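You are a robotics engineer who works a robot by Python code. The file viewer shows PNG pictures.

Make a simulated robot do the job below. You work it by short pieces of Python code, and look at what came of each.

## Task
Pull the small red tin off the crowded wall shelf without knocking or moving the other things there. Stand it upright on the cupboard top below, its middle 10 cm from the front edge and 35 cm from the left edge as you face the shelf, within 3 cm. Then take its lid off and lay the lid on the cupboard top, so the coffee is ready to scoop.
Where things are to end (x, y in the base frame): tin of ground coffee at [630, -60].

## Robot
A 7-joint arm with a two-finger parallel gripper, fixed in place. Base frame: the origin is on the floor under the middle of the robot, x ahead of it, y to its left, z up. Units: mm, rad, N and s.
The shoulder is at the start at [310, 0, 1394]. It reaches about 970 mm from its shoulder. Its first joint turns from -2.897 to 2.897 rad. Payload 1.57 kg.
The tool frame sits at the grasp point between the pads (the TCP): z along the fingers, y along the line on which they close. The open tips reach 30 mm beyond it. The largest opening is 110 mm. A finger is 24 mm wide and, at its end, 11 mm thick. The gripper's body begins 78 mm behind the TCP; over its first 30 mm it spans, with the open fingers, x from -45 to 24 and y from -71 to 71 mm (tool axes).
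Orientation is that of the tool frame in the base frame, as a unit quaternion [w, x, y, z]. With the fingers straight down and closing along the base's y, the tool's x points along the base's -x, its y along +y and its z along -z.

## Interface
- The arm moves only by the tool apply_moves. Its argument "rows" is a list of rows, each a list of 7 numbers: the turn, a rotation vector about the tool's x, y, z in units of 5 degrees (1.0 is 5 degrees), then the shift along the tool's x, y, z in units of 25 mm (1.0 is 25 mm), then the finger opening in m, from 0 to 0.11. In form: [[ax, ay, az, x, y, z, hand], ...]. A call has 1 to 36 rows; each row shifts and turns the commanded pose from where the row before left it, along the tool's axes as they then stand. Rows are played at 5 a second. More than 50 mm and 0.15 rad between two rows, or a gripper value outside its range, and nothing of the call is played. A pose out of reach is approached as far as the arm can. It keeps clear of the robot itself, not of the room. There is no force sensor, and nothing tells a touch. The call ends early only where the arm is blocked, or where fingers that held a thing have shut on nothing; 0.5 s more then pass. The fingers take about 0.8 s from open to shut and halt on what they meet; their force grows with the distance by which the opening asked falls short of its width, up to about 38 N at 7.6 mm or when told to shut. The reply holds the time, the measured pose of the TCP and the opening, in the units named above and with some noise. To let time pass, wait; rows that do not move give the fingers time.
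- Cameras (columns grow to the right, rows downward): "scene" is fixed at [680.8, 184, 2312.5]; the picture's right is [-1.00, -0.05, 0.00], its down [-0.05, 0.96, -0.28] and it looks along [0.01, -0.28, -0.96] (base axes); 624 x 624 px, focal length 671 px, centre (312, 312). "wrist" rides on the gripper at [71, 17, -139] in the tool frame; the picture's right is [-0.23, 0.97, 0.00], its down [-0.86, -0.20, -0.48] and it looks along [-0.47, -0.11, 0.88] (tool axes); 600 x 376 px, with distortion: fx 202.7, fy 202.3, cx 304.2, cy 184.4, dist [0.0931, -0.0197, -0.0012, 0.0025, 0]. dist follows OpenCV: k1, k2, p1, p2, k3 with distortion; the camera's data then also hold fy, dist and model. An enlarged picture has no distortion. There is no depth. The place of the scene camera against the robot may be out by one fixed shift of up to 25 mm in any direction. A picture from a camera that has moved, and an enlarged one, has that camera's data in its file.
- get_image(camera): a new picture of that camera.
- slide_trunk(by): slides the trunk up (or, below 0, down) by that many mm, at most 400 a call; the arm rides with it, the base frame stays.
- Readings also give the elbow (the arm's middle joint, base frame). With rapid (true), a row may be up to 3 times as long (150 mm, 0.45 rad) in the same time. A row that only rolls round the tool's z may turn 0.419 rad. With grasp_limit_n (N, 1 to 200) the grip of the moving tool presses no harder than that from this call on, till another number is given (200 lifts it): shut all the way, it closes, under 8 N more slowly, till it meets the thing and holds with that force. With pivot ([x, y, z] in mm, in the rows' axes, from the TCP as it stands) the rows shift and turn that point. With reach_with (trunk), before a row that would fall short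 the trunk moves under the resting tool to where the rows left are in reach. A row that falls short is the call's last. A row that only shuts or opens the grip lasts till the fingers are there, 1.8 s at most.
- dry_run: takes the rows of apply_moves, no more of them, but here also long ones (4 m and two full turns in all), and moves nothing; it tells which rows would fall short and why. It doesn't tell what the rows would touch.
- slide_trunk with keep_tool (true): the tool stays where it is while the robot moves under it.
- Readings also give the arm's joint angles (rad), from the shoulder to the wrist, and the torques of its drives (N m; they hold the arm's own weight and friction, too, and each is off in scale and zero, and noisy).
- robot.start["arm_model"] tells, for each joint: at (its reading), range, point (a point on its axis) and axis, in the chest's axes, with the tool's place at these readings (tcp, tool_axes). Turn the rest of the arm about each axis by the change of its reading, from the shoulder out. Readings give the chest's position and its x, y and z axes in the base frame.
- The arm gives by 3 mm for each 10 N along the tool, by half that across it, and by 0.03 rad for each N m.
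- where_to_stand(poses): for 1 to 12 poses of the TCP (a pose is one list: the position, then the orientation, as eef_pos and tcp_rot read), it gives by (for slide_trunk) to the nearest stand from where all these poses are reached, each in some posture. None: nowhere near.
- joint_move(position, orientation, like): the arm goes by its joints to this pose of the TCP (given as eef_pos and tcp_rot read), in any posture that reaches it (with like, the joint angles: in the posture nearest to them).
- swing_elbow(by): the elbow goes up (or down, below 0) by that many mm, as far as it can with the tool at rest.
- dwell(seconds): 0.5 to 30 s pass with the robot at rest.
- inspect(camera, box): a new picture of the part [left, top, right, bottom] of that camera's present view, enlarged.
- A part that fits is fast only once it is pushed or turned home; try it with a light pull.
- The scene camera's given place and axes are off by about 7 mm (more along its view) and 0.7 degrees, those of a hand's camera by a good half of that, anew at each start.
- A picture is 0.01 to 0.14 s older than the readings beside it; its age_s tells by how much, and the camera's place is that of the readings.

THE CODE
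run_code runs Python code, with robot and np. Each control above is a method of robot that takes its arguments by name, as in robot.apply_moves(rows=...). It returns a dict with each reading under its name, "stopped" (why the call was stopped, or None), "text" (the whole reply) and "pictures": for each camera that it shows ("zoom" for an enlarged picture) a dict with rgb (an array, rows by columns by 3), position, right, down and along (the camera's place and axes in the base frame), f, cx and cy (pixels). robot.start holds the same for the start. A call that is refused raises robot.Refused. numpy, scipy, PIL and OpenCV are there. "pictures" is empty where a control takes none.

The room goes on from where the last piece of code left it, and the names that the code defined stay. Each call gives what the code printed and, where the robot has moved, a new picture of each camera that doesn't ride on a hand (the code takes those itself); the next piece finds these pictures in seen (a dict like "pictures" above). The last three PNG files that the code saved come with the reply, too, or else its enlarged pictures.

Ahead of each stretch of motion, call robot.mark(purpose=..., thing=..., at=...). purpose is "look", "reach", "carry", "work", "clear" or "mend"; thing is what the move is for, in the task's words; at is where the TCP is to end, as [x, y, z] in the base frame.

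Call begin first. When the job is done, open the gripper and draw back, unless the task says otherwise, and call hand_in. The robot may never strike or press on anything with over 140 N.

Request:
begin()

```text
The code runs in /workdir/runs/start0.
time: 0.0
eef_pos: [704.6, 93.8, 1355.3]
tcp_rot: [0.001, 0.0, 1.0, 0.001]
finger_gap: 109.9
joint angles: [0.675, 1.71, -1.084, 2.002, 1.92, -1.941, 1.429]
joint torques: [-0.24, 19.01, 7.71, -1.04, 0.2, -0.14, 0.1]
elbow: [624.6, -210.5, 1465.8]
trunk travel left (down, up): [-569.0, 41.0]
chest position: [310.6, 0.7, 1392.9]
chest axes: [[1.0, 0.0, -0.0007], [0.0, 1.0, 0.0], [0.0007, 0.0, 1.0]]
at 0 s; pictures: scene
```

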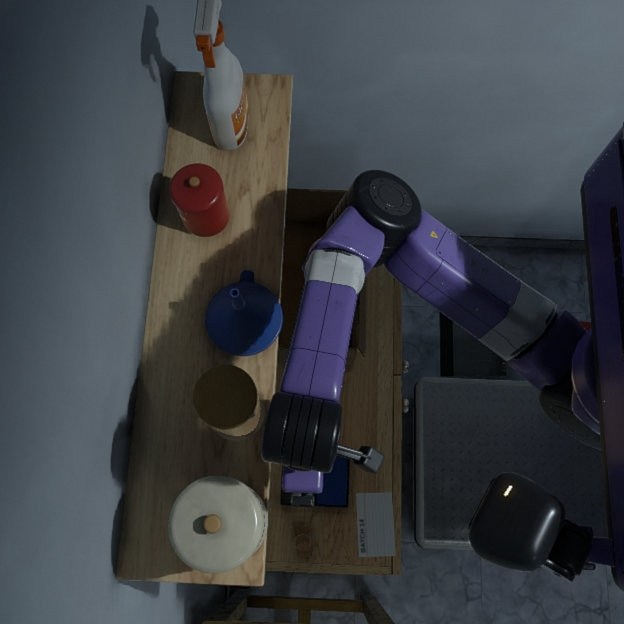

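```python
from PIL import Image
import cv2, json
print({k:v for k,v in robot.start.items() if k!='pictures'})
r=robot.get_image(camera='wrist')
p=r['pictures']['wrist']
print({k:v for k,v in p.items() if k!='rgb'})
Image.fromarray(p['rgb']).resize((1200,752),Image.LANCZOS).save('w0.png')
W0=p
r=robot.get_image(camera='scene')
S0=r['pictures']['scene']
print({k:v for k,v in S0.items() if k!='rgb'})
Image.fromarray(S0['rgb']).resize((1248,1248),Image.LANCZOS).save('s0.png')
r=robot.inspect(camera='scene',box=[148,148,252,252])
Z0=r['pictures']['zoom']
print({k:v for k,v in Z0.items() if k!='rgb'}, Z0['rgb'].shape)
Image.fromarray(Z0['rgb']).save('z0.png')
```

```text
{'stopped': None, 'text': 'time: 0.0\neef_pos: [704.6, 93.8, 1355.3]\ntcp_rot: [0.001, 0.0, 1.0, 0.001]\nfinger_gap: 109.9\njoint angles: [0.675, 1.71, -1.084, 2.002, 1.92, -1.941, 1.429]\njoint torques: [-0.24, 19.01, 7.71, -1.04, 0.2, -0.14, 0.1]\nelbow: [624.6, -210.5, 1465.8]\ntrunk travel left (down, up): [-569.0, 41.0]\nchest position: [310.6, 0.7, 1392.9]\nchest axes: [[1.0, 0.0, -0.0007], [0.0, 1.0, 0.0], [0.0007, 0.0, 1.0]]', 'time': 0.0, 'eef_pos': [704.6, 93.8, 1355.3], 'tcp_rot': [0.001, 0.0, 1.0, 0.001], 'finger_gap': 109.9, 'joint angles': [0.675, 1.71, -1.084, 2.002, 1.92, -1.941, 1.429], 'joint torques': [-0.24, 19.01, 7.71, -1.04, 0.2, -0.14, 0.1], 'elbow': [624.6, -210.5, 1465.8], 'trunk travel left (down, up)': [-569.0, 41.0], 'chest position': [310.6, 0.7, 1392.9], 'chest axes': [[1.0, 0.0, -0.0007], [0.0, 1.0, 0.0], [0.0007, 0.0, 1.0]], 'arm_model': {'at': [0.67474, 1.71007, -1.08472, 2.00259, 1.92073, -1.94063, 1.42873], 'range': [[-2.86234, 2.86234], [-1.46608, 2.16421], [-2.56563, 2.56563], [0.03491, 2.56563], [-2.86234, 2.86234], [-2.00713, 2.00713], [-3.00197, 3.00197]], 'point': [[-1.0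, 0.0, 101.0], [-0.9, 0.0, 1.0], [87.6, -70.8, 16.9], [313.2, -208.3, 71.8], [362.1, -118.1, 123.2], [392.4, 94.3, 206.5], [392.5, 94.3, 136.5]], 'axis': [[0.0007, 0.0, -1.0], [-0.6247, -0.7808, -0.0004], [0.7732, -0.6187, 0.1394], [-0.3883, -0.2881, 0.8753], [0.1318, 0.9228, 0.3622], [0.9899, -0.1417, 0.0009], [0.001, 0.0006, -1.0]], 'slides': [False, False, False, False, False, False, False], 'tcp': [392.7, 94.4, -36.5], 'tool_axes': [[-1.0, 0.0001, -0.001], [0.0001, 1.0, 0.0006], [0.001, 0.0006, -1.0]]}}
{'position': array([ 632.9,  111.4, 1495.5]), 'right': array([0.2271, 0.9738, 0.0015]), 'down': array([ 0.8551, -0.2001,  0.4785]), 'along': array([ 0.4663, -0.1074, -0.8781]), 'f': 202.7, 'cx': 304.2, 'cy': 184.4, 'fy': 202.3, 'dist': array([ 0.0931, -0.0197, -0.0012,  0.0025,  0.    ]), 'model': 'radial', 'age_s': 0.081}
{'position': array([ 680.8,  184. , 2312.5]), 'right': array([-0.9987, -0.0505,  0.    ]), 'down': array([-0.0484,  0.9575, -0.2844]), 'along': array([ 0.0144, -0.2841, -0.9587]), 'f': 671.3, 'cx': 312.0, 'cy': 312.0, 'age_s': 0.089}
{'position': array([ 680.8,  184. , 2312.5]), 'right': array([-0.9987, -0.0505,  0.    ]), 'down': array([-0.0484,  0.9575, -0.2844]), 'along': array([ 0.0144, -0.2841, -0.9587]), 'f': 4027.7, 'cx': 984.0, 'cy': 984.0, 'age_s': 0.089} (624, 624, 3)
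at 0 s; pictures: w0.png, s0.png, z0.png
```

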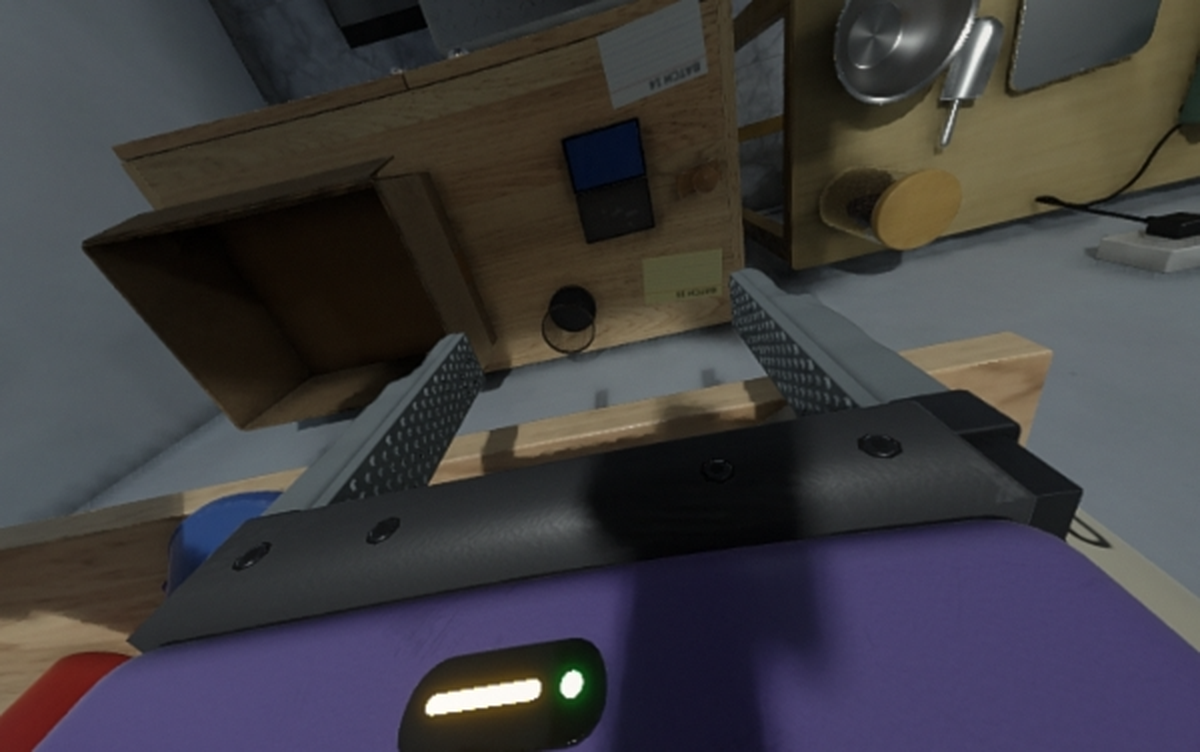

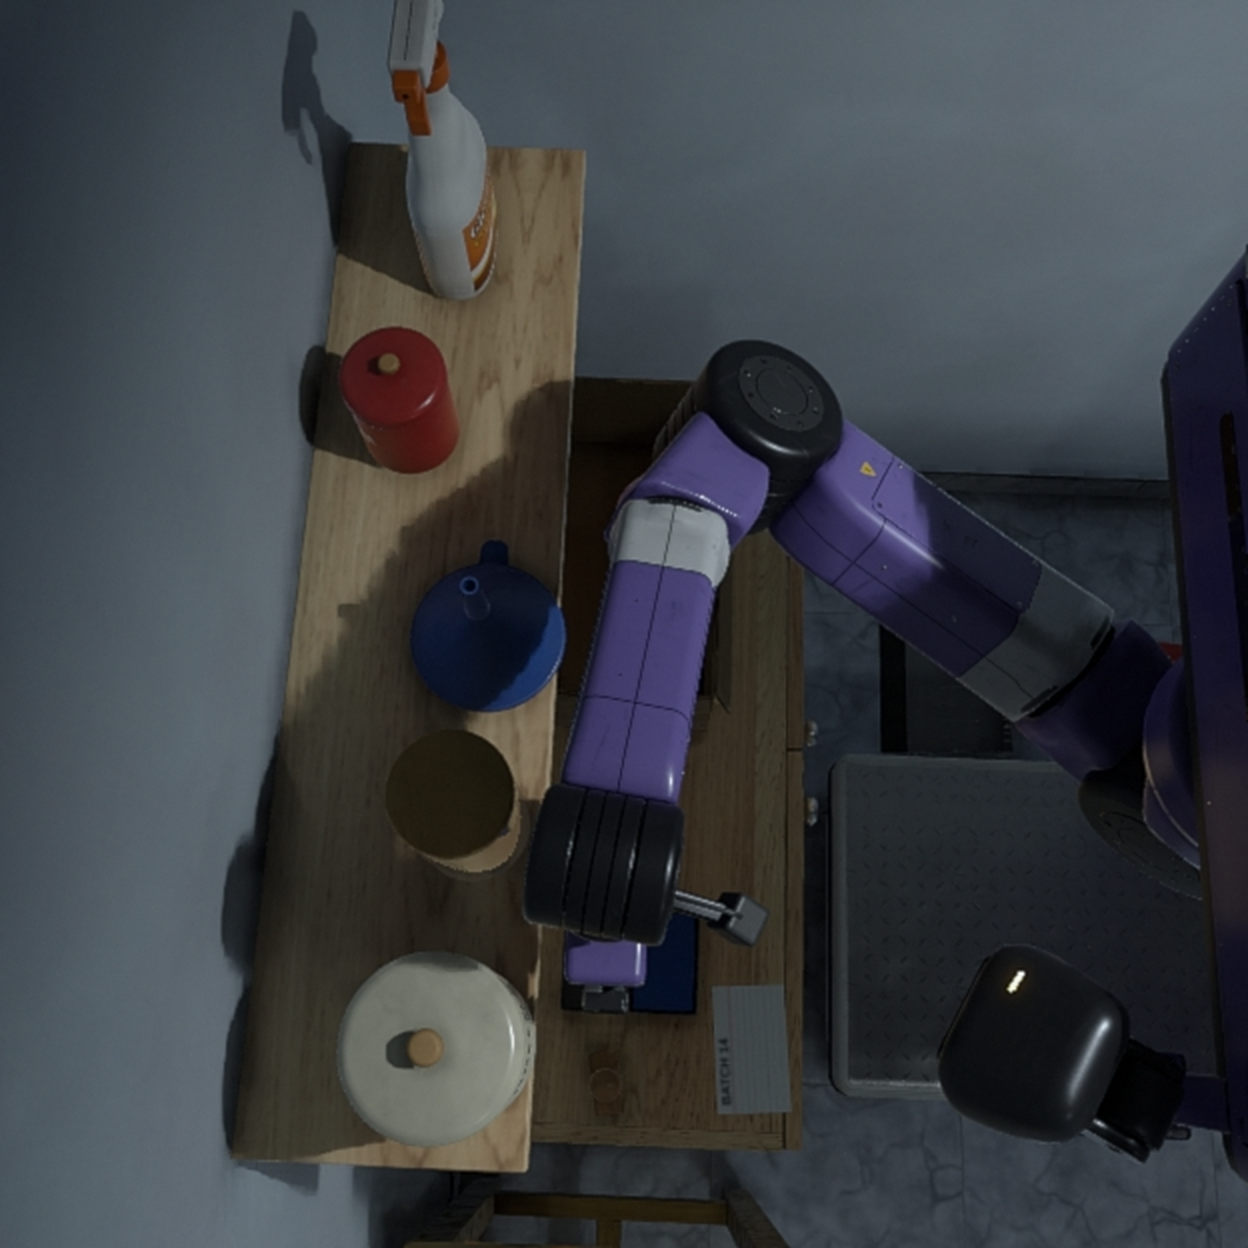

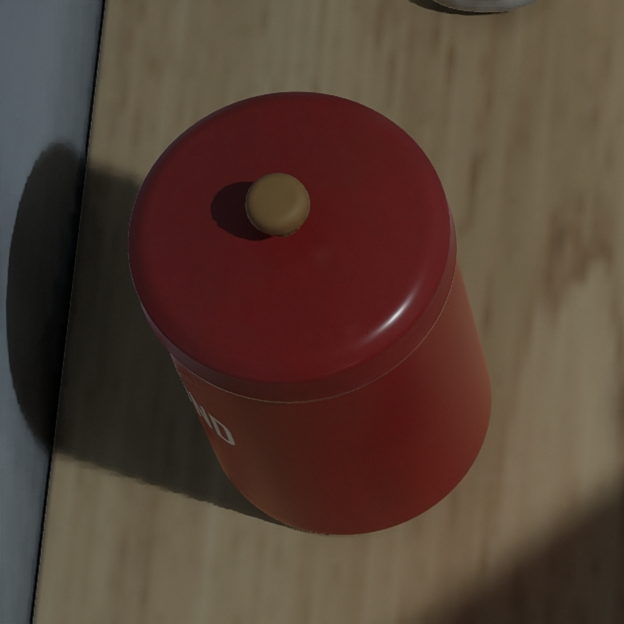

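```python
from scipy.spatial.transform import Rotation as Rot
np.set_printoptions(precision=3,suppress=True)
def ray(p,u,v):
    if p.get('dist') is not None:
        K=np.array([[p['f'],0,p['cx']],[0,p.get('fy',p['f']),p['cy']],[0,0,1]])
        x,y=cv2.undistortPointsIter(np.array([[[u,v]]],float),K,np.array(p['dist']),None,None,(3,100,1e-9))[0,0]
    else:
        x=(u-p['cx'])/p['f'];y=(v-p['cy'])/p.get('fy',p['f'])
    d=x*np.array(p['right'])+y*np.array(p['down'])+np.array(p['along'])
    return np.array(p['position'],float),d/np.linalg.norm(d)
def onz(p,u,v,z):
    o,d=ray(p,u,v);return o+d*(z-o[2])/d[2]
def tri(*rs):
    A=np.zeros((3,3));b=np.zeros(3)
    for o,d in rs:
        M=np.eye(3)-np.outer(d,d);A+=M;b+=M@o
    X=np.linalg.solve(A,b)
    return X,[round(float(np.linalg.norm(np.cross(X-o,d))),1) for o,d in rs]
def proj(p,X):
    X=np.atleast_2d(X)-p['position']
    c=np.stack([X@p['right'],X@p['down'],X@p['along']],1)
    if p.get('dist') is not None:
        K=np.array([[p['f'],0,p['cx']],[0,p.get('fy',p['f']),p['cy']],[0,0,1]])
        return cv2.projectPoints(c,np.zeros(3),np.zeros(3),K,np.array(p['dist']))[0][:,0]
    return np.stack([p['cx']+p['f']*c[:,0]/c[:,2],p['cy']+p.get('fy',p['f'])*c[:,1]/c[:,2]],1)
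def zoom(cam,box,name=None,g=1.0):
    z=robot.inspect(camera=cam,box=box)['pictures']['zoom']
    if name:
        im=(255*(z['rgb']/255.)**g).astype(np.uint8)
        Image.fromarray(im).save(name)
    return z
for n,a,b in [('shelf corner',(528,1171),(1052,352)),('card1',(712,986),(612,108)),('card2',(783,985),(598,38)),('card3',(719,1114),(707,73)),('pad',(697,1013),(638,118)),('stamp',(606,1084),(705,178))]:
    print(n,tri(ray(S0,a[0]/2,a[1]/2),ray(W0,b[0]/2,b[1]/2)))
za=zoom('wrist',[160,0,400,200],'a.png',0.7)
zb=zoom('scene',[240,400,440,600],'b.png',0.7)
zc=zoom('scene',[240,170,440,400],'c.png',0.7)
print({k:v for k,v in za.items() if k!='rgb'},za['rgb'].shape)
```

```text
shelf corner (array([ 747.905,  278.847, 1331.561]), [8.5, 8.5])
card1 (array([574.542, 132.595, 517.519]), [4.9, 4.9])
card2 (array([485.195, 128.852, 586.923]), [1.1, 1.1])
card3 (array([576.575, 276.357, 719.611]), [6.6, 6.6])
pad (array([605.485, 167.281, 721.164]), [7.5, 7.5])
stamp (array([702.596, 242.163, 835.049]), [7.5, 7.5])
{'position': array([ 632.9,  111.4, 1495.5]), 'right': array([0.227, 0.974, 0.002]), 'down': array([ 0.855, -0.2  ,  0.478]), 'along': array([ 0.466, -0.107, -0.878]), 'f': 402.4, 'cx': 345.3, 'cy': 345.5, 'age_s': 0.081} (377, 600, 3)
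at 0 s; pictures: a.png, b.png, c.png
```

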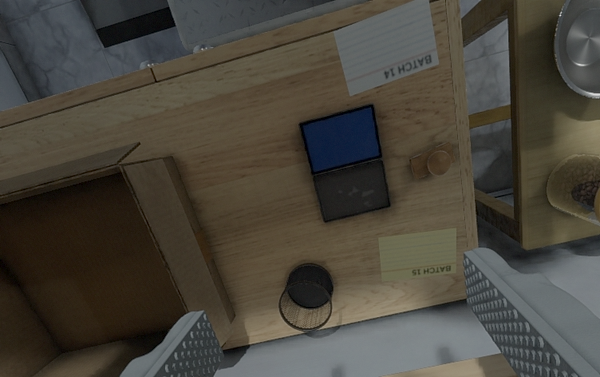

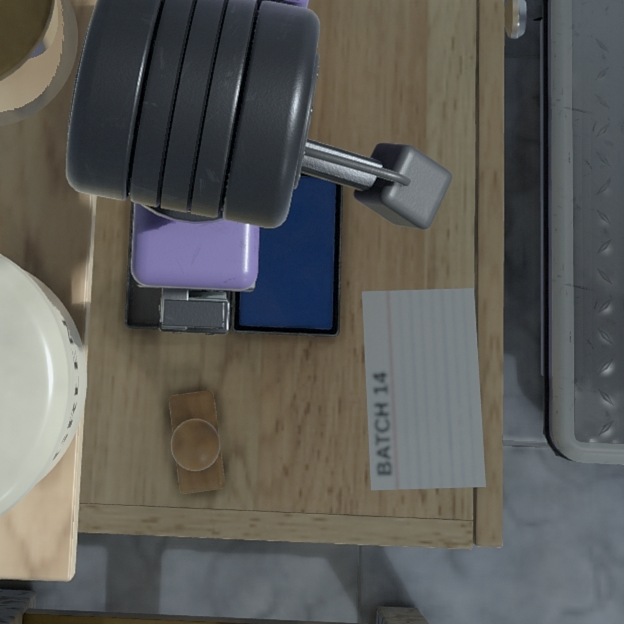

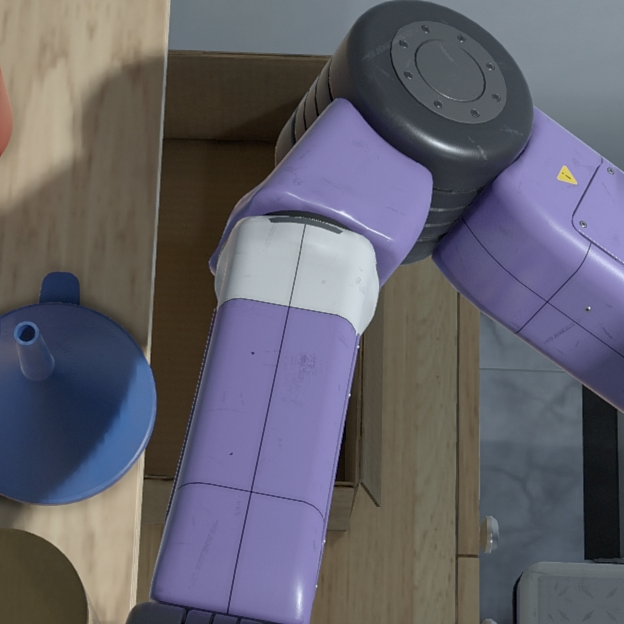

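```python
print(proj(S0,[[632.9,111.4,1495.5],[624.6,-210.5,1465.8],[704.6,93.8+60,1355.3+50],[703,95,1599]]))
for z in [780,820,850,880,900]:
    print(z)
    print(' wrist: left edge',onz(za,459,20,z),onz(za,476,230,z),'front seam',onz(za,156,81,z),'door outer',onz(za,151,67,z),'back', onz(za,350,324,z))
    print(' card',onz(za,350,96,z),onz(za,334,31,z),onz(za,439,64,z))
    print(' scene: corner',onz(zb,474,546,z),onz(zb,502,547,z),onz(zb,80,532,z),'seam',onz(zc,457,555,z),onz(zc,479,555,z))
    print(' card',onz(zb,362,291,z),onz(zb,473,288,z),onz(zb,372,490,z))
for z in [1300,1330,1360]:
    print(z,'shelf',onz(S0,264,585.5,z),onz(S0,292.5,75,z),onz(S0,175,71,z),onz(S0,117,579,z),'wr',onz(W0,526,176,z),onz(W0,20,272,z))
```

```text
[[355.046 450.038]
 [367.311 214.387]
 [295.005 486.148]
 [295.278 422.327]]
780
 wrist: left edge [541.693 297.872 780.   ] [840.598 299.148 780.   ] front seam [ 511.426 -148.805  780.   ] door outer [ 493.839 -148.259  780.   ] back [968.037  43.833 780.   ]
 card [595.604 128.479 780.   ] [513.82  123.768 780.   ] [586.277 264.435 780.   ]
 scene: corner [503.957 305.785 780.   ] [484.828 305.458 780.   ] [773.636 310.449 780.   ] seam [ 507.669 -128.672  780.   ] [ 488.903 -129.621  780.   ]
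 card [585.803 141.323 780.   ] [507.504 135.313 780.   ] [574.709 273.278 780.   ]
820
 wrist: left edge [546.792 287.447 820.   ] [828.986 288.652 820.   ] front seam [ 518.217 -134.258  820.   ] door outer [ 501.613 -133.743  820.   ] back [949.301  47.61  820.   ]
 card [597.689 127.524 820.   ] [520.477 123.077 820.   ] [588.884 255.879 820.   ]
 scene: corner [508.572 302.606 820.   ] [489.943 302.287 820.   ] [771.213 307.148 820.   ] seam [ 512.188 -120.511  820.   ] [ 493.912 -121.435  820.   ]
 card [588.283 142.437 820.   ] [512.027 136.584 820.   ] [577.478 270.948 820.   ]
850
 wrist: left edge [550.616 279.629 850.   ] [820.278 280.78  850.   ] front seam [ 523.31  -123.348  850.   ] door outer [ 507.444 -122.856  850.   ] back [935.249  50.443 850.   ]
 card [599.253 126.808 850.   ] [525.47  122.558 850.   ] [590.839 249.463 850.   ]
 scene: corner [512.034 300.222 850.   ] [493.779 299.91  850.   ] [769.396 304.673 850.   ] seam [ 515.577 -114.39   850.   ] [ 497.668 -115.296  850.   ]
 card [590.142 143.272 850.   ] [515.42  137.537 850.   ] [579.555 269.2   850.   ]
880
 wrist: left edge [554.44 271.81 880.  ] [811.569 272.908 880.   ] front seam [ 528.404 -112.438  880.   ] door outer [ 513.274 -111.969  880.   ] back [921.198  53.276 880.   ]
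 card [600.817 126.092 880.   ] [530.462 122.04  880.   ] [592.794 243.046 880.   ]
 scene: corner [515.496 297.838 880.   ] [497.616 297.532 880.   ] [767.579 302.198 880.   ] seam [ 518.967 -108.269  880.   ] [ 501.425 -109.156  880.   ]
 card [592.002 144.108 880.   ] [518.812 138.49  880.   ] [581.632 267.453 880.   ]
900
 wrist: left edge [556.99  266.598 900.   ] [805.764 267.66  900.   ] front seam [ 531.799 -105.165  900.   ] door outer [ 517.161 -104.71   900.   ] back [911.83   55.165 900.   ]
 card [601.859 125.615 900.   ] [533.791 121.694 900.   ] [594.097 238.768 900.   ]
 scene: corner [517.804 296.249 900.   ] [500.173 295.947 900.   ] [766.367 300.547 900.   ] seam [ 521.226 -104.189  900.   ] [ 503.929 -105.063  900.   ]
 card [593.242 144.665 900.   ] [521.074 139.125 900.   ] [583.016 266.288 900.   ]
1300 shelf [ 743.073  287.282 1300.   ] [ 752.167 -548.189 1300.   ] [ 959.27  -545.934 1300.   ] [ 950.267  289.236 1300.   ] wr [ 778.03   304.744 1300.   ] [ 778.612 -295.418 1300.   ]
1330 shelf [ 741.228  284.222 1330.   ] [ 750.053 -526.495 1330.   ] [ 951.019 -524.306 1330.   ] [ 942.283  286.118 1330.   ] wr [ 755.759  275.075 1330.   ] [ 756.252 -232.991 1330.   ]
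1360 shelf [ 739.383  281.162 1360.   ] [ 747.938 -504.8   1360.   ] [ 942.768 -502.678 1360.   ] [ 934.298  283.    1360.   ] wr [ 733.489  245.406 1360.   ] [ 733.892 -170.563 1360.   ]
at 0 s; pictures: none, as the robot has not moved
```

```python
from scipy.optimize import least_squares
def corr(p,dp=np.array([12,-15,0.]),rv=np.array([0,0,-0.008])):
    q=dict(p);R=Rot.from_rotvec(rv).as_matrix()
    q['position']=p['position']+dp
    for k in['right','down','along']:q[k]=R@p[k]
    return q
Zc=corr(Z0)
def circ(P):
    P=np.array(P)[:,:2]
    A=np.c_[2*P,np.ones(len(P))];s=np.linalg.lstsq(A,(P**2).sum(1),rcond=None)[0]
    return s[:2],np.sqrt(s[2]+s[0]**2+s[1]**2)
bot=[(491,400),(483,440),(460,477),(420,512),(380,529),(335,535),(290,526),(255,506),(230,480)]
print(circ([onz(Zc,u,v,1330) for u,v in bot]))
seam=[(457,255),(447,300),(420,342),(380,377),(330,398),(290,402),(240,395),(200,378),(175,358)]
top=[(129,240),(140,190),(175,140),(230,103),(295,92),(350,104),(400,135),(435,178)]
for z in [1410,1420,1430,1440,1450,1460,1470]:
    print(z,circ([onz(Zc,u,v,z) for u,v in seam]),circ([onz(Zc,u,v,z) for u,v in top]),onz(Zc,277,203,z), np.linalg.norm(onz(Zc,245,203,z)-onz(Zc,310,203,z)))
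Sc=corr(S0)
print('funnel',onz(Sc,244,318,1335),onz(Sc,247,271,1335),onz(Sc,283,318,1335))
for z in [1420,1440,1460]:print(onz(Sc,235,292.5,z))
print('spray',onz(Sc,229,149,1330),onz(Sc,247,135,1330))
Image.fromarray((255*(Z0['rgb']/255.)**0.6).astype(np.uint8)).resize((1248,1248),Image.LANCZOS).save('a.png')
zd=zoom('scene',[140,0,320,180],'b.png',0.8)
```

```text
(array([ 881.037, -276.284]), np.float64(37.81896525064518))
1410 (array([ 882.037, -279.106]), np.float64(39.756016714657314)) (array([ 884.97 , -284.764]), np.float64(38.81139059390559)) [ 887.97  -292.941 1410.   ] 16.119051486573674
1420 (array([ 879.94 , -274.141]), np.float64(39.31550683417138)) (array([ 882.841, -279.736]), np.float64(38.38134748485091)) [ 885.808 -287.822 1420.   ] 15.940447037969127
1430 (array([ 877.843, -269.176]), np.float64(38.87499695368248)) (array([ 880.712, -274.708]), np.float64(37.95130437578073)) [ 883.645 -282.704 1430.   ] 15.761842589364353
1440 (array([ 875.746, -264.21 ]), np.float64(38.434487073166856)) (array([ 878.582, -269.68 ]), np.float64(37.5212612666978)) [ 881.482 -277.585 1440.   ] 15.583238140759693
1450 (array([ 873.649, -259.245]), np.float64(37.99397719268006)) (array([ 876.453, -264.652]), np.float64(37.09121815760679)) [ 879.32  -272.467 1450.   ] 15.404633692154915
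1460 (array([ 871.553, -254.28 ]), np.float64(37.553467312206074)) (array([ 874.324, -259.624]), np.float64(36.66117504854729)) [ 877.157 -267.348 1460.   ] 15.226029243550254
1470 (array([ 869.456, -249.315]), np.float64(37.112957431697104)) (array([ 872.194, -254.596]), np.float64(36.23113193944745)) [ 874.995 -262.23  1470.   ] 15.047424794945593
funnel [ 807.675 -106.928 1335.   ] [ 808.431 -182.602 1335.   ] [ 748.651 -109.44  1335.   ]
[ 812.909 -119.43  1420.   ]
[ 810.218 -112.967 1440.   ]
[ 807.526 -106.503 1460.   ]
spray [ 853.536 -395.92  1330.   ] [ 825.776 -423.188 1330.   ]
at 0 s; pictures: a.png, b.png
```

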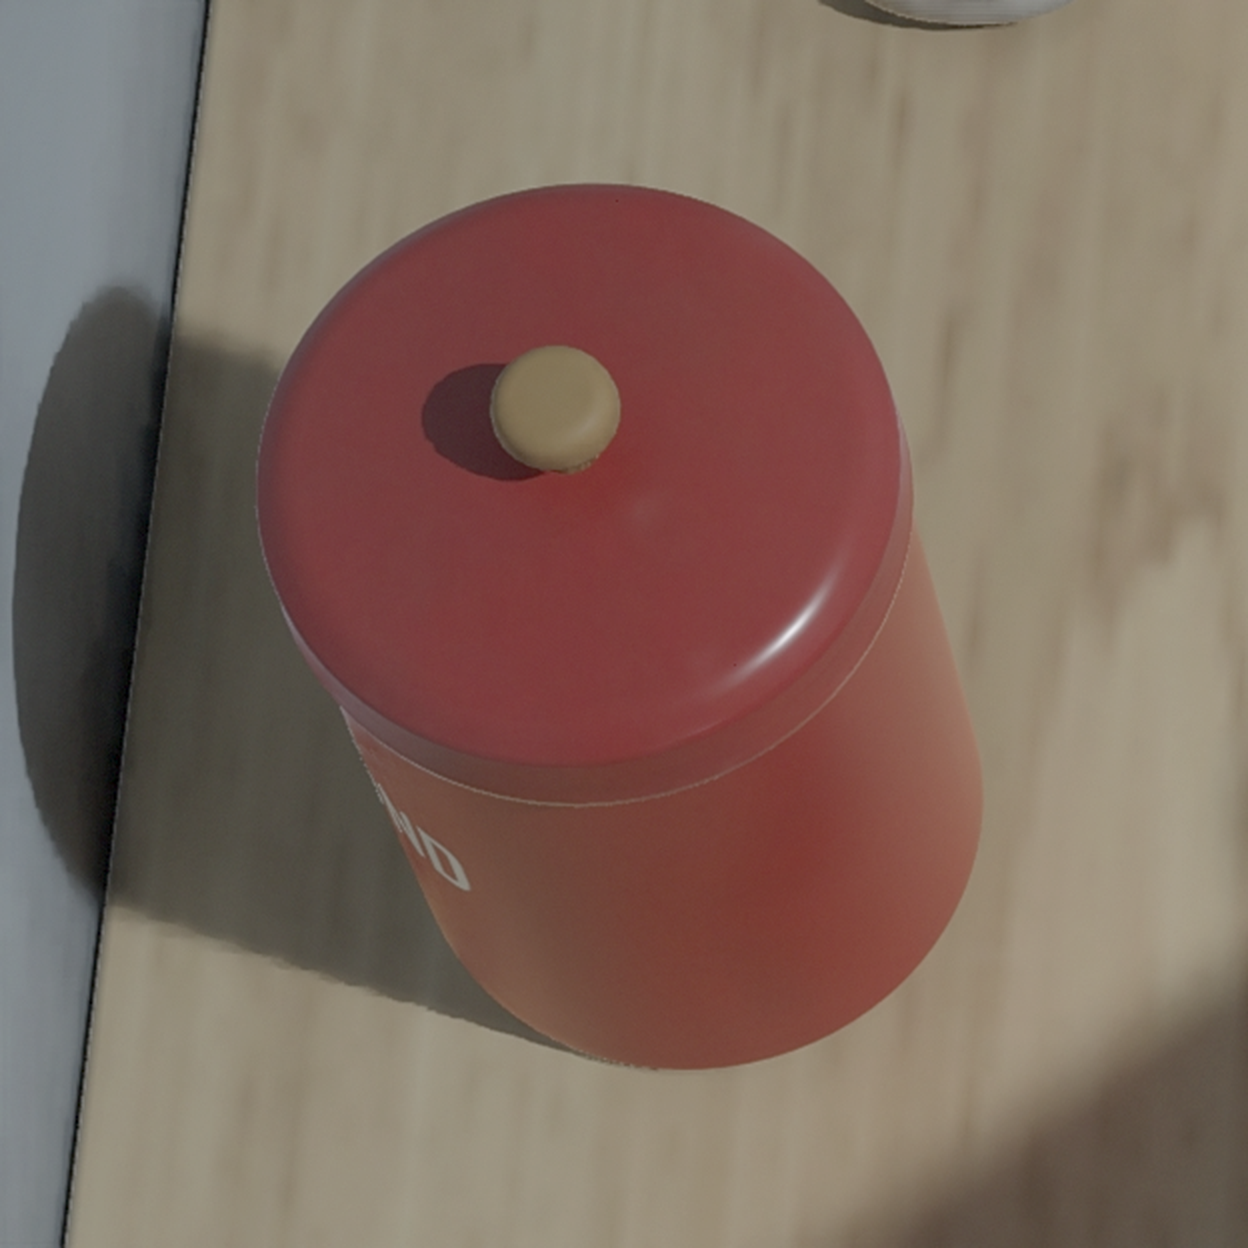

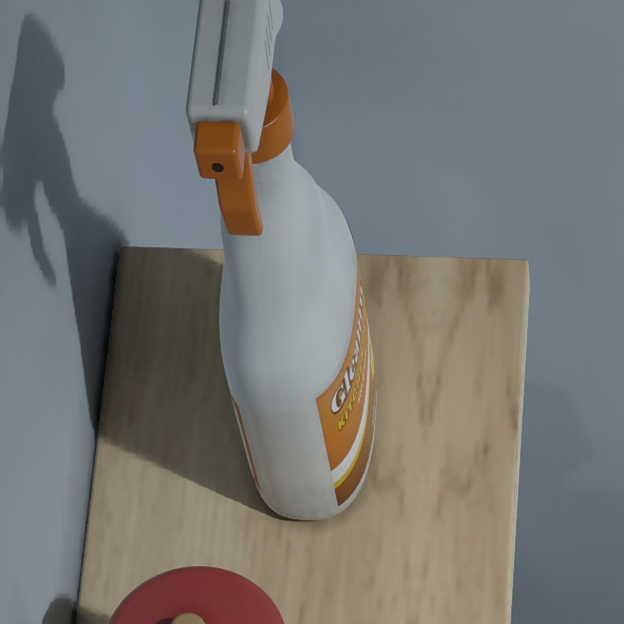

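```python
zcc=corr(zc);zbc=corr(zb)
for n,a,b in [('box corner',(121,166),(355,484)),('flap',(169,156),(347,530)),('front flap',(140,143),(381,507)),('seam',(156,81),(457,555))]:
    print(n,tri(ray(za,*a),ray(zcc,*b)))
for n,a,b in [('card1',(350,96),(362,291)),('card2',(334,31),(473,288)),('card3',(439,64),(372,490)),('pad',(373,105),(339,334))]:
    print(n,tri(ray(za,*a),ray(zbc,*b)), onz(za,*a,830),onz(zbc,*b,830))
for n,a in [('pad',(300,123)),('pad',(324,222)),('cup',(311,284)),('cardy',(379,235)),('cardy',(383,282))]:
    print(n,onz(za,*a,832))
for z in [900,950,1000,1050]:
    print(z,onz(za,121,166,z),onz(za,169,156,z),onz(za,235,318,z),onz(W0,42,122,z),onz(W0,122,215,z))
print('box floor',onz(W0,152,187,833),onz(za,61,353,833))
ze=zoom('wrist',[150,50,300,190],'a.png',0.6)
zf=zoom('scene',[270,300,410,440],'b.png',0.6)
zg=zoom('wrist',[0,40,260,240],'c.png',0.6)
```

```text
box corner (array([ 615.205, -152.388,  981.397]), [1.9, 1.9])
flap (array([ 613.668, -144.922,  851.428]), [1.7, 1.7])
front flap (array([ 591.708, -151.576,  910.695]), [0.5, 0.5])
seam (array([ 521.   , -132.186,  827.107]), [1.7, 1.7])
card1 (array([597.641, 127.814, 799.362]), [1.0, 1.0]) [598.211 127.286 830.   ] [600.575 128.452 830.   ]
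card2 (array([526.807, 123.234, 853.883]), [1.0, 1.0]) [522.141 122.904 830.   ] [524.787 123.244 830.   ]
card3 (array([589.127, 257.143, 813.976]), [0.6, 0.6]) [589.535 253.74  830.   ] [590.864 256.184 830.   ]
pad (array([615.71 , 157.155, 825.51 ]), [0.4, 0.4]) [616.245 156.697 830.   ] [615.521 157.341 830.   ]
pad [614.276  49.637 832.   ]
pad [757.078  48.267 832.   ]
cup [853.464  -0.065 832.   ]
cardy [797.568 130.529 832.   ]
cardy [878.295 122.123 832.   ]
900 [ 610.154 -194.391  900.   ] [ 613.545 -125.814  900.   ] [ 858.767 -124.293  900.   ] [ 606.721 -598.948  900.   ] [ 923.686 -600.234  900.   ]
950 [ 612.064 -168.716  950.   ] [ 615.17  -105.897  950.   ] [ 839.802 -104.504  950.   ] [ 608.919 -539.305  950.   ] [ 899.271 -540.483  950.   ]
1000 [ 613.974 -143.041 1000.   ] [ 616.795  -85.98  1000.   ] [ 820.838  -84.714 1000.   ] [ 611.117 -479.662 1000.   ] [ 874.855 -480.732 1000.   ]
1050 [ 615.884 -117.366 1050.   ] [ 618.421  -66.063 1050.   ] [ 801.874  -64.925 1050.   ] [ 613.315 -420.019 1050.   ] [ 850.44  -420.981 1050.   ]
box floor [ 870.502 -506.715  833.   ] [ 877.872 -496.964  833.   ]
at 0 s; pictures: a.png, b.png, c.png
```

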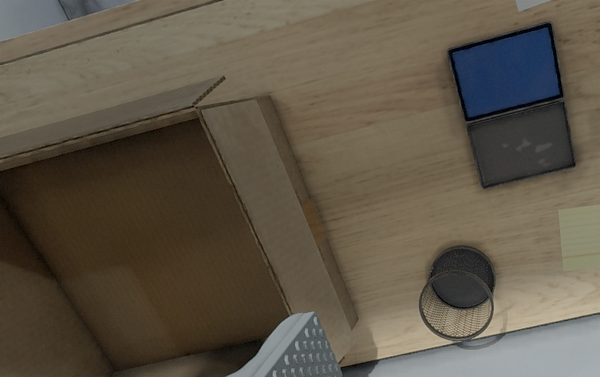

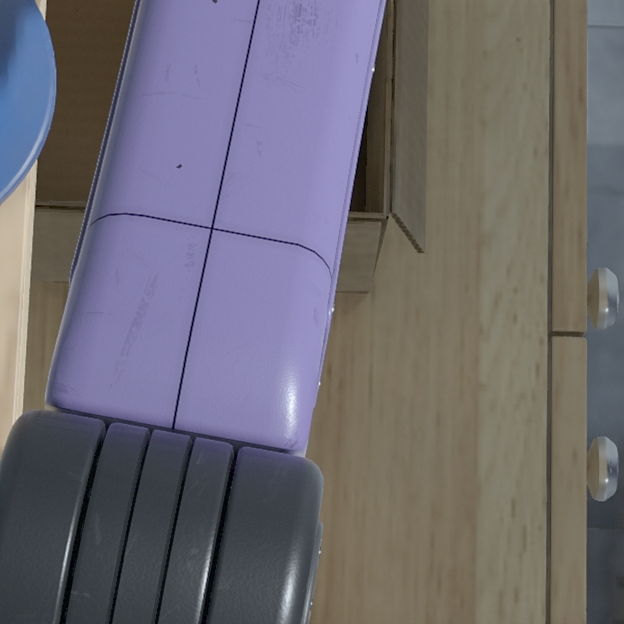

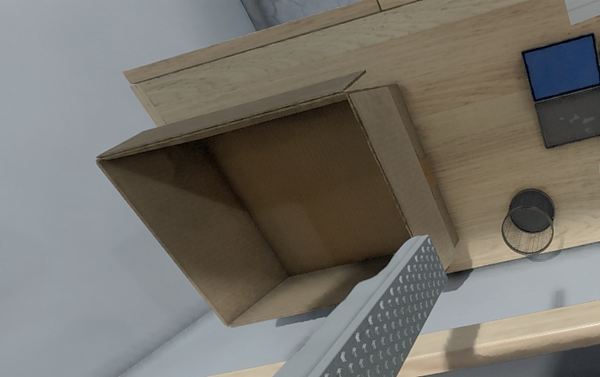

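```python
from scipy.spatial.transform import Slerp
from math import comb
def Rq(q): return Rot.from_quat([q[1],q[2],q[3],q[0]])
def qR(R):
    q=R.as_quat();return [float(q[3]),*map(float,q[:3])]
def ori(pitch,yaw=0):
    t=np.radians(pitch)
    z=np.array([np.cos(t),0,-np.sin(t)]);y=np.array([0,1.,0]);x=np.cross(y,z)
    return Rot.from_euler('z',yaw,degrees=True)*Rot.from_matrix(np.c_[x,y,z])
last=robot.start
def cur(): return np.array(last['eef_pos']),Rq(last['tcp_rot'])
def bez(P,n=400):
    P=np.array(P,float);k=len(P)-1;t=np.linspace(0,1,n)[:,None]
    return sum(comb(k,i)*t**i*(1-t)**(k-i)*P[i] for i in range(k+1))
def prof(n,ramp=3):
    v=np.array([min(1,(i+.6)/ramp,(n-i-.4)/ramp) for i in range(n)]);return np.cumsum(v)/v.sum()
def sm(x): x=np.clip(x,0,1);return x*x*(3-2*x)
def poses(C,R0,R1,n,rr=(0,1),ramp=3):
    L=np.r_[0,np.cumsum(np.linalg.norm(np.diff(C,axis=0),axis=1))];L/=L[-1]
    s=prof(n,ramp);sl=Slerp([0,1],Rot.concatenate([R0,R1]))
    f=(lambda a:np.clip(a,0,1)) if rr==(0,1) else (lambda a:sm((a-rr[0])/(rr[1]-rr[0])))
    return [(np.array([np.interp(a,L,C[:,j]) for j in range(3)]),sl(float(f(a)))) for a in s]
def torows(PS,g,start=None):
    p,R=start or cur();rows=[]
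    g=np.broadcast_to(g,(len(PS),))
    for (p1,R1),gi in zip(PS,g):
        rows.append([*map(float,np.degrees((R.inv()*R1).as_rotvec())/5),*map(float,R.inv().apply(p1-p)/25),float(gi)]);p,R=p1,R1
    return rows
def go(rows,**k):
    global last
    last=robot.apply_moves(rows=rows,**k);print(last['text']);return last
RG=ori(40,0)
p,R=cur()
pre=np.array([770,-276,1430.])
PS=poses(bez([p,[650,0,1385],[640,-280,1470],pre]),R,RG,16)
rows=torows(PS,.11)
print(robot.dry_run(rows=rows)['text'])
for q,Rr in PS: print(q, (q+Rr.apply([[-12,66,30],[-12,-66,30],[-45,71,-78],[-45,-71,-78]]))[:,0].max().round())
more=[(np.array(a,float),RG) for a in [[881,-276,1380],[870,-276,1405],[680,-250,1405],[630,-120,1250],[627,-58,1050],[627,-58,880]]]
print(robot.dry_run(rows=torows(PS+more+[(np.array([600,-58,990.]),ori(60)),(np.array([627,-58,962.]),ori(90))],.11))['text'])
print(robot.where_to_stand(poses=[[881,-276,1380]+qR(RG),[627,-58,880]+qR(RG),[627,-58,962]+qR(ori(90)),[565,40,865]+qR(ori(90))])['text'])
```

```text
every row is in reach
[ 701.507   88.196 1357.07 ] 745.0
[ 694.326   72.752 1361.907] 735.0
[ 685.134   46.7   1369.935] 722.0
[ 677.28    15.815 1379.244] 708.0
[ 671.723  -15.593 1388.466] 697.0
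[ 668.175  -47.343 1397.51 ] 689.0
[ 666.568  -79.324 1406.289] 689.0
[ 666.997 -111.44  1414.7  ] 691.0
[ 669.738 -143.571 1422.594] 695.0
[ 675.306 -175.505 1429.735] 702.0
[ 684.617 -206.788 1435.705] 712.0
[ 699.242 -236.256 1439.688] 728.0
[ 721.351 -260.776 1440.116] 751.0
[ 746.691 -273.388 1436.201] 777.0
[ 763.635 -275.965 1431.891] 794.0
[ 770. -276. 1430.] 801.0
would fall short: row 20, 21, 22, 23, 24 (row 20: joint 4 at its end (1 is at the shoulder); short by 130.0 mm and 0.0 rad; another posture of the arm reaches the last pose; with reach_with the robot looks for a place from which the rows are in reach)
by: 0.0
at 0 s; pictures: scene
```

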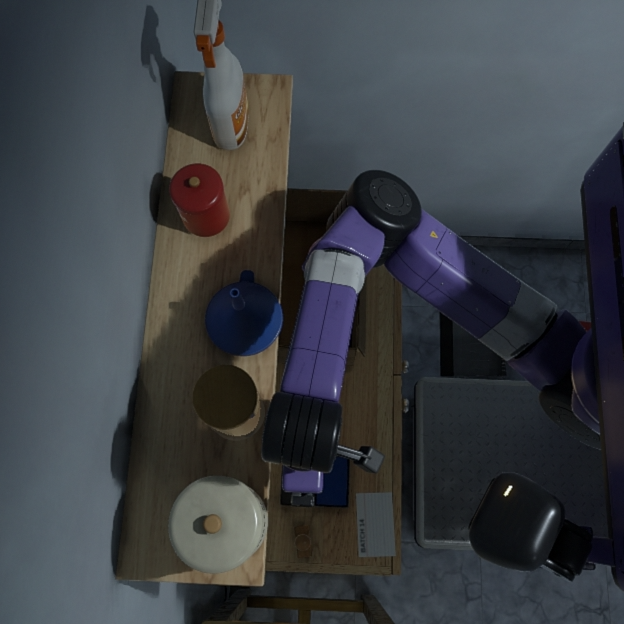

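```python
AM=robot.start['arm_model'];q0=np.array(AM['at']);PT=np.array(AM['point']);AX=np.array(AM['axis']);RNG=np.array(AM['range'])
CH=np.array(robot.start['chest position'])
def fk(q,ch=None):
    ch=CH if ch is None else ch
    Rm=np.eye(3);t=np.zeros(3);pts=[];axs=[]
    for i in range(7):
        pts.append(Rm@PT[i]+t+ch);axs.append(Rm@AX[i])
        Ri=Rot.from_rotvec(AX[i]/np.linalg.norm(AX[i])*(q[i]-q0[i])).as_matrix()
        t=t+Rm@(PT[i]-Ri@PT[i]);Rm=Rm@Ri
    return Rm@np.array(AM['tcp'])+t+ch,Rot.from_matrix(Rm@np.array(AM['tool_axes']).T),np.array(pts),np.array(axs)
for a in [2.3,2.4,2.5,2.565]:
    q=q0.copy();q[3]=a;P=fk(q)[2];print(a,np.linalg.norm(P[5]-P[1]))
def ik(q,p,R):
    q=q.copy()
    for _ in range(60):
        pp,RR,pts,axs=fk(q)
        e=np.r_[(p-pp)/300,(R*RR.inv()).as_rotvec()]
        if np.linalg.norm(e)<1e-4:break
        J=np.r_[np.cross(axs,pp-pts).T/300,axs.T]
        q=q+J.T@np.linalg.solve(J@J.T+1e-3*np.eye(6),e)
    return q
from scipy.interpolate import splprep,splev
def bsp(P,n=600):
    P=np.array(P,float);k=min(2,len(P)-1);m=len(P)
    t=np.r_[[0]*k,np.linspace(0,1,m-k+1),[1]*k]
    return np.array(splev(np.linspace(0,1,n),(t,list(P.T),k))).T
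for pitch in [20,25,30,40]:
  for yaw2 in [0,-15]:
    RG=ori(pitch,0);R2=ori(pitch,yaw2)
    PS=poses(bez([p,[680,0,1385],[660,-280,1470],pre]),R,RG,8,ramp=1)
    PS+=[(np.array([881,-276,1380.]),RG)]
    PS+=poses(bsp([[881,-276,1380],[878,-276,1410],[685,-276,1410],[685,-276,1180],[720,-200,1090],[720,-50,1070],[627,-58,960],[627,-58,880]]),RG,R2,24,rr=(.6,.9),ramp=1)
    print(pitch,yaw2,robot.dry_run(rows=torows(PS+[(np.array([600,-58,990.]),ori(60)),(np.array([627,-58,962.]),ori(90))],.11))['text'])
    if yaw2==0 and pitch==30:
        q=q0.copy()
        for i,(a,b) in enumerate(PS):
            q=ik(q,a,b);print(i+1,a.round(),q.round(2),fk(q)[2][3].round())
```

```text
2.3 365.56375523669266
2.4 334.1136336989066
2.5 301.89375456656995
2.565 280.5867661752487
20 0 would fall short: row 34, 35 (row 34: joint 4 at its end (1 is at the shoulder); short by 25.0 mm and 0.14 rad; another posture of the arm reaches the last pose; with reach_with the robot looks for a place from which the rows are in reach)
20 -15 would fall short: row 34, 35 (row 34: joint 4 at its end (1 is at the shoulder); short by 27.0 mm and 0.175 rad; another posture of the arm reaches the last pose; with reach_with the robot looks for a place from which the rows are in reach)
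25 0 would fall short: row 34, 35 (row 34: joint 4 at its end (1 is at the shoulder); short by 25.0 mm and 0.122 rad; another posture of the arm reaches the last pose; with reach_with the robot looks for a place from which the rows are in reach)
25 -15 would fall short: row 34, 35 (row 34: joint 4 at its end (1 is at the shoulder); short by 27.0 mm and 0.157 rad; another posture of the arm reaches the last pose; with reach_with the robot looks for a place from which the rows are in reach)
30 0 would fall short: row 34, 35 (row 34: joint 4 at its end (1 is at the shoulder); short by 26.0 mm and 0.122 rad; another posture of the arm reaches the last pose; with reach_with the robot looks for a place from which the rows are in reach)
1 [ 698.   61. 1366.] [ 0.78  1.71 -1.03  2.09  1.89 -1.94  1.4 ] [ 600. -239. 1465.]
2 [ 690.    5. 1382.] [ 0.94  1.68 -0.92  2.21  1.84 -1.95  1.32] [ 555. -286. 1460.]
3 [ 686.  -51. 1399.] [ 1.1   1.63 -0.81  2.28  1.77 -1.96  1.19] [ 507. -325. 1442.]
4 [ 686. -108. 1414.] [ 1.24  1.54 -0.72  2.32  1.67 -1.96  1.01] [ 458. -352. 1412.]
5 [ 691. -164. 1427.] [ 1.35  1.44 -0.64  2.31  1.56 -1.92  0.8 ] [ 417. -367. 1373.]
6 [ 704. -220. 1438.] [ 1.42  1.33 -0.6   2.27  1.43 -1.84  0.58] [ 388. -370. 1332.]
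7 [ 738. -267. 1439.] [ 1.43  1.22 -0.6   2.19  1.29 -1.71  0.39] [ 382. -361. 1291.]
8 [ 770. -276. 1430.] [ 1.4   1.15 -0.63  2.17  1.18 -1.61  0.32] [ 392. -351. 1265.]
9 [ 881. -276. 1380.] [ 1.24  1.11 -0.76  1.95  0.97 -1.44  0.24] [ 449. -326. 1248.]
10 [ 868. -276. 1397.] [ 1.25  1.13 -0.74  1.97  1.   -1.47  0.26] [ 445. -331. 1258.]
11 [ 833. -276. 1407.] [ 1.31  1.13 -0.71  2.05  1.05 -1.52  0.28] [ 426. -338. 1257.]
12 [ 797. -276. 1410.] [ 1.37  1.11 -0.68  2.14  1.11 -1.57  0.3 ] [ 404. -342. 1251.]
13 [ 760. -276. 1408.] [ 1.43  1.08 -0.65  2.22  1.16 -1.61  0.3 ] [ 381. -344. 1242.]
14 [ 726. -276. 1396.] [ 1.5   1.03 -0.63  2.3   1.21 -1.64  0.29] [ 356. -340. 1224.]
15 [ 701. -276. 1370.] [ 1.57  0.94 -0.64  2.37  1.22 -1.65  0.25] [ 333. -326. 1194.]
16 [ 689. -276. 1336.] [ 1.63  0.83 -0.68  2.41  1.19 -1.64  0.18] [ 317. -302. 1158.]
17 [ 685. -276. 1299.] [ 1.67  0.71 -0.73  2.43  1.13 -1.63  0.09] [ 308. -272. 1124.]
18 [ 685. -275. 1263.] [ 1.72  0.6  -0.79  2.44  1.07 -1.61 -0.01] [ 302. -237. 1093.]
19 [ 687. -272. 1226.] [ 1.76  0.47 -0.85  2.44  1.   -1.6  -0.13] [ 301. -198. 1066.]
20 [ 690. -265. 1191.] [ 1.81  0.35 -0.91  2.43  0.93 -1.58 -0.24] [ 303. -153. 1043.]
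21 [ 696. -252. 1157.] [ 1.85  0.21 -0.96  2.42  0.85 -1.57 -0.37] [ 312. -104. 1025.]
22 [ 705. -232. 1128.] [ 1.88  0.06 -1.01  2.41  0.76 -1.57 -0.48] [ 327.  -51. 1014.]
23 [ 713. -204. 1106.] [ 1.89 -0.1  -1.02  2.42  0.66 -1.58 -0.61] [ 347.    9. 1012.]
24 [ 718. -171. 1091.] [ 1.86 -0.27 -1.    2.45  0.56 -1.58 -0.74] [ 364.   71. 1021.]
25 [ 720. -136. 1082.] [ 1.78 -0.42 -0.95  2.48  0.48 -1.56 -0.83] [ 369.  126. 1036.]
26 [ 718. -100. 1075.] [ 1.7  -0.55 -0.9   2.51  0.42 -1.51 -0.91] [ 362.  174. 1056.]
27 [ 708.  -69. 1058.] [ 1.6  -0.68 -0.8   2.53  0.41 -1.43 -1.01] [ 344.  218. 1080.]
28 [ 688.  -55. 1032.] [ 1.53 -0.76 -0.66  2.51  0.48 -1.35 -1.12] [ 323.  243. 1097.]
29 [ 665.  -55. 1004.] [ 1.48 -0.8  -0.53  2.48  0.59 -1.31 -1.21] [ 306.  251. 1104.]
30 [646. -56. 972.] [ 1.45 -0.81 -0.42  2.41  0.69 -1.27 -1.3 ] [ 295.  254. 1106.]
31 [634. -57. 938.] [ 1.43 -0.81 -0.34  2.32  0.77 -1.23 -1.39] [ 288.  252. 1105.]
32 [628. -58. 902.] [ 1.42 -0.79 -0.3   2.22  0.84 -1.18 -1.48] [ 285.  246. 1100.]
33 [627. -58. 880.] [ 1.42 -0.78 -0.29  2.15  0.87 -1.15 -1.53] [ 285.  241. 1096.]
30 -15 would fall short: row 34, 35 (row 34: joint 4 at its end (1 is at the shoulder); short by 28.0 mm and 0.14 rad; another posture of the arm reaches the last pose; with reach_with the robot looks for a place from which the rows are in reach)
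40 0 would fall short: row 34, 35 (row 34: joint 4 at its end (1 is at the shoulder); short by 26.0 mm and 0.07 rad; another posture of the arm reaches the last pose; with reach_with the robot looks for a place from which the rows are in reach)
40 -15 would fall short: row 34, 35 (row 34: joint 4 at its end (1 is at the shoulder); short by 27.0 mm and 0.105 rad; another posture of the arm reaches the last pose; with reach_with the robot looks for a place from which the rows are in reach)
at 0 s; pictures: scene
```

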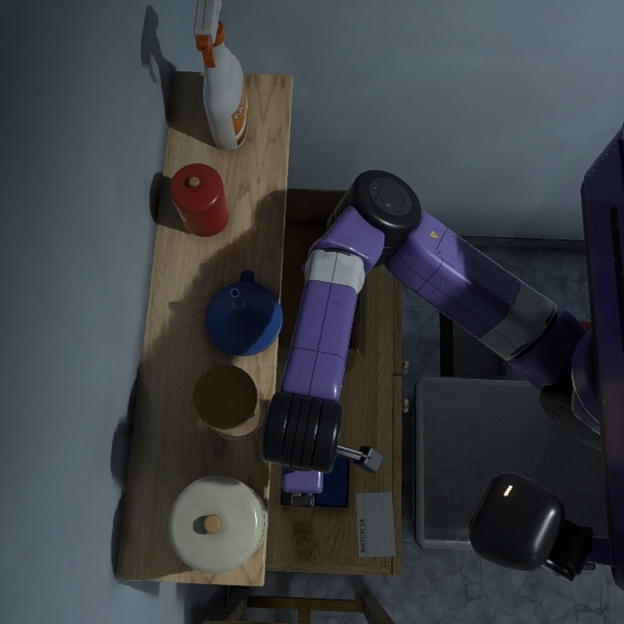

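```python
RG=ori(35,0)
p,R=cur()
pre=np.array([775,-276,1425.])
PS=poses(bez([p,[665,10,1385],[640,-280,1465],pre]),R,RG,16)
rows=torows(PS,.11)
d=robot.dry_run(rows=rows)['text'];print(d)
if d.startswith('every'):
    robot.mark(purpose='reach',thing='small red tin',at=[881,-276,1378])
    go(rows)
    W1=robot.get_image(camera='wrist')['pictures']['wrist']
    Image.fromarray(W1['rgb']).resize((1200,752),Image.LANCZOS).save('a.png')
    c=proj(W1,[881,-276,1385])[0];print(c)
    z1=zoom('wrist',[int(c[0]-130),int(c[1]-82),int(c[0]+130),int(c[1]+82)])
    Image.fromarray((255*(z1['rgb']/255.)**0.7).astype(np.uint8)).resize((z1['rgb'].shape[1]*2,z1['rgb'].shape[0]*2),Image.LANCZOS).save('b.png')
```

```text
every row is in reach
time: 4.2
eef_pos: [773.9, -276.1, 1425.3]
tcp_rot: [0.462, -0.002, 0.887, -0.001]
finger_gap: 109.9
joint angles: [1.581, 1.382, -0.883, 2.126, 1.337, -1.388, 0.424]
joint torques: [-0.21, 20.03, 7.42, 0.5, -0.2, 0.86, 0.14]
elbow: [332.7, -382.0, 1349.9]
joints allow a turn about the tool's z of: [2.793, -3.491]
trunk travel left (down, up): [-569.0, 41.0]
chest position: [310.0, -1.9, 1392.0]
chest axes: [[1.0, 0.0, -0.0004], [0.0, 1.0, 0.0007], [0.0004, -0.0007, 1.0]]
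[309.028 160.686]
at 4 s; pictures: scene, a.png, b.png
```

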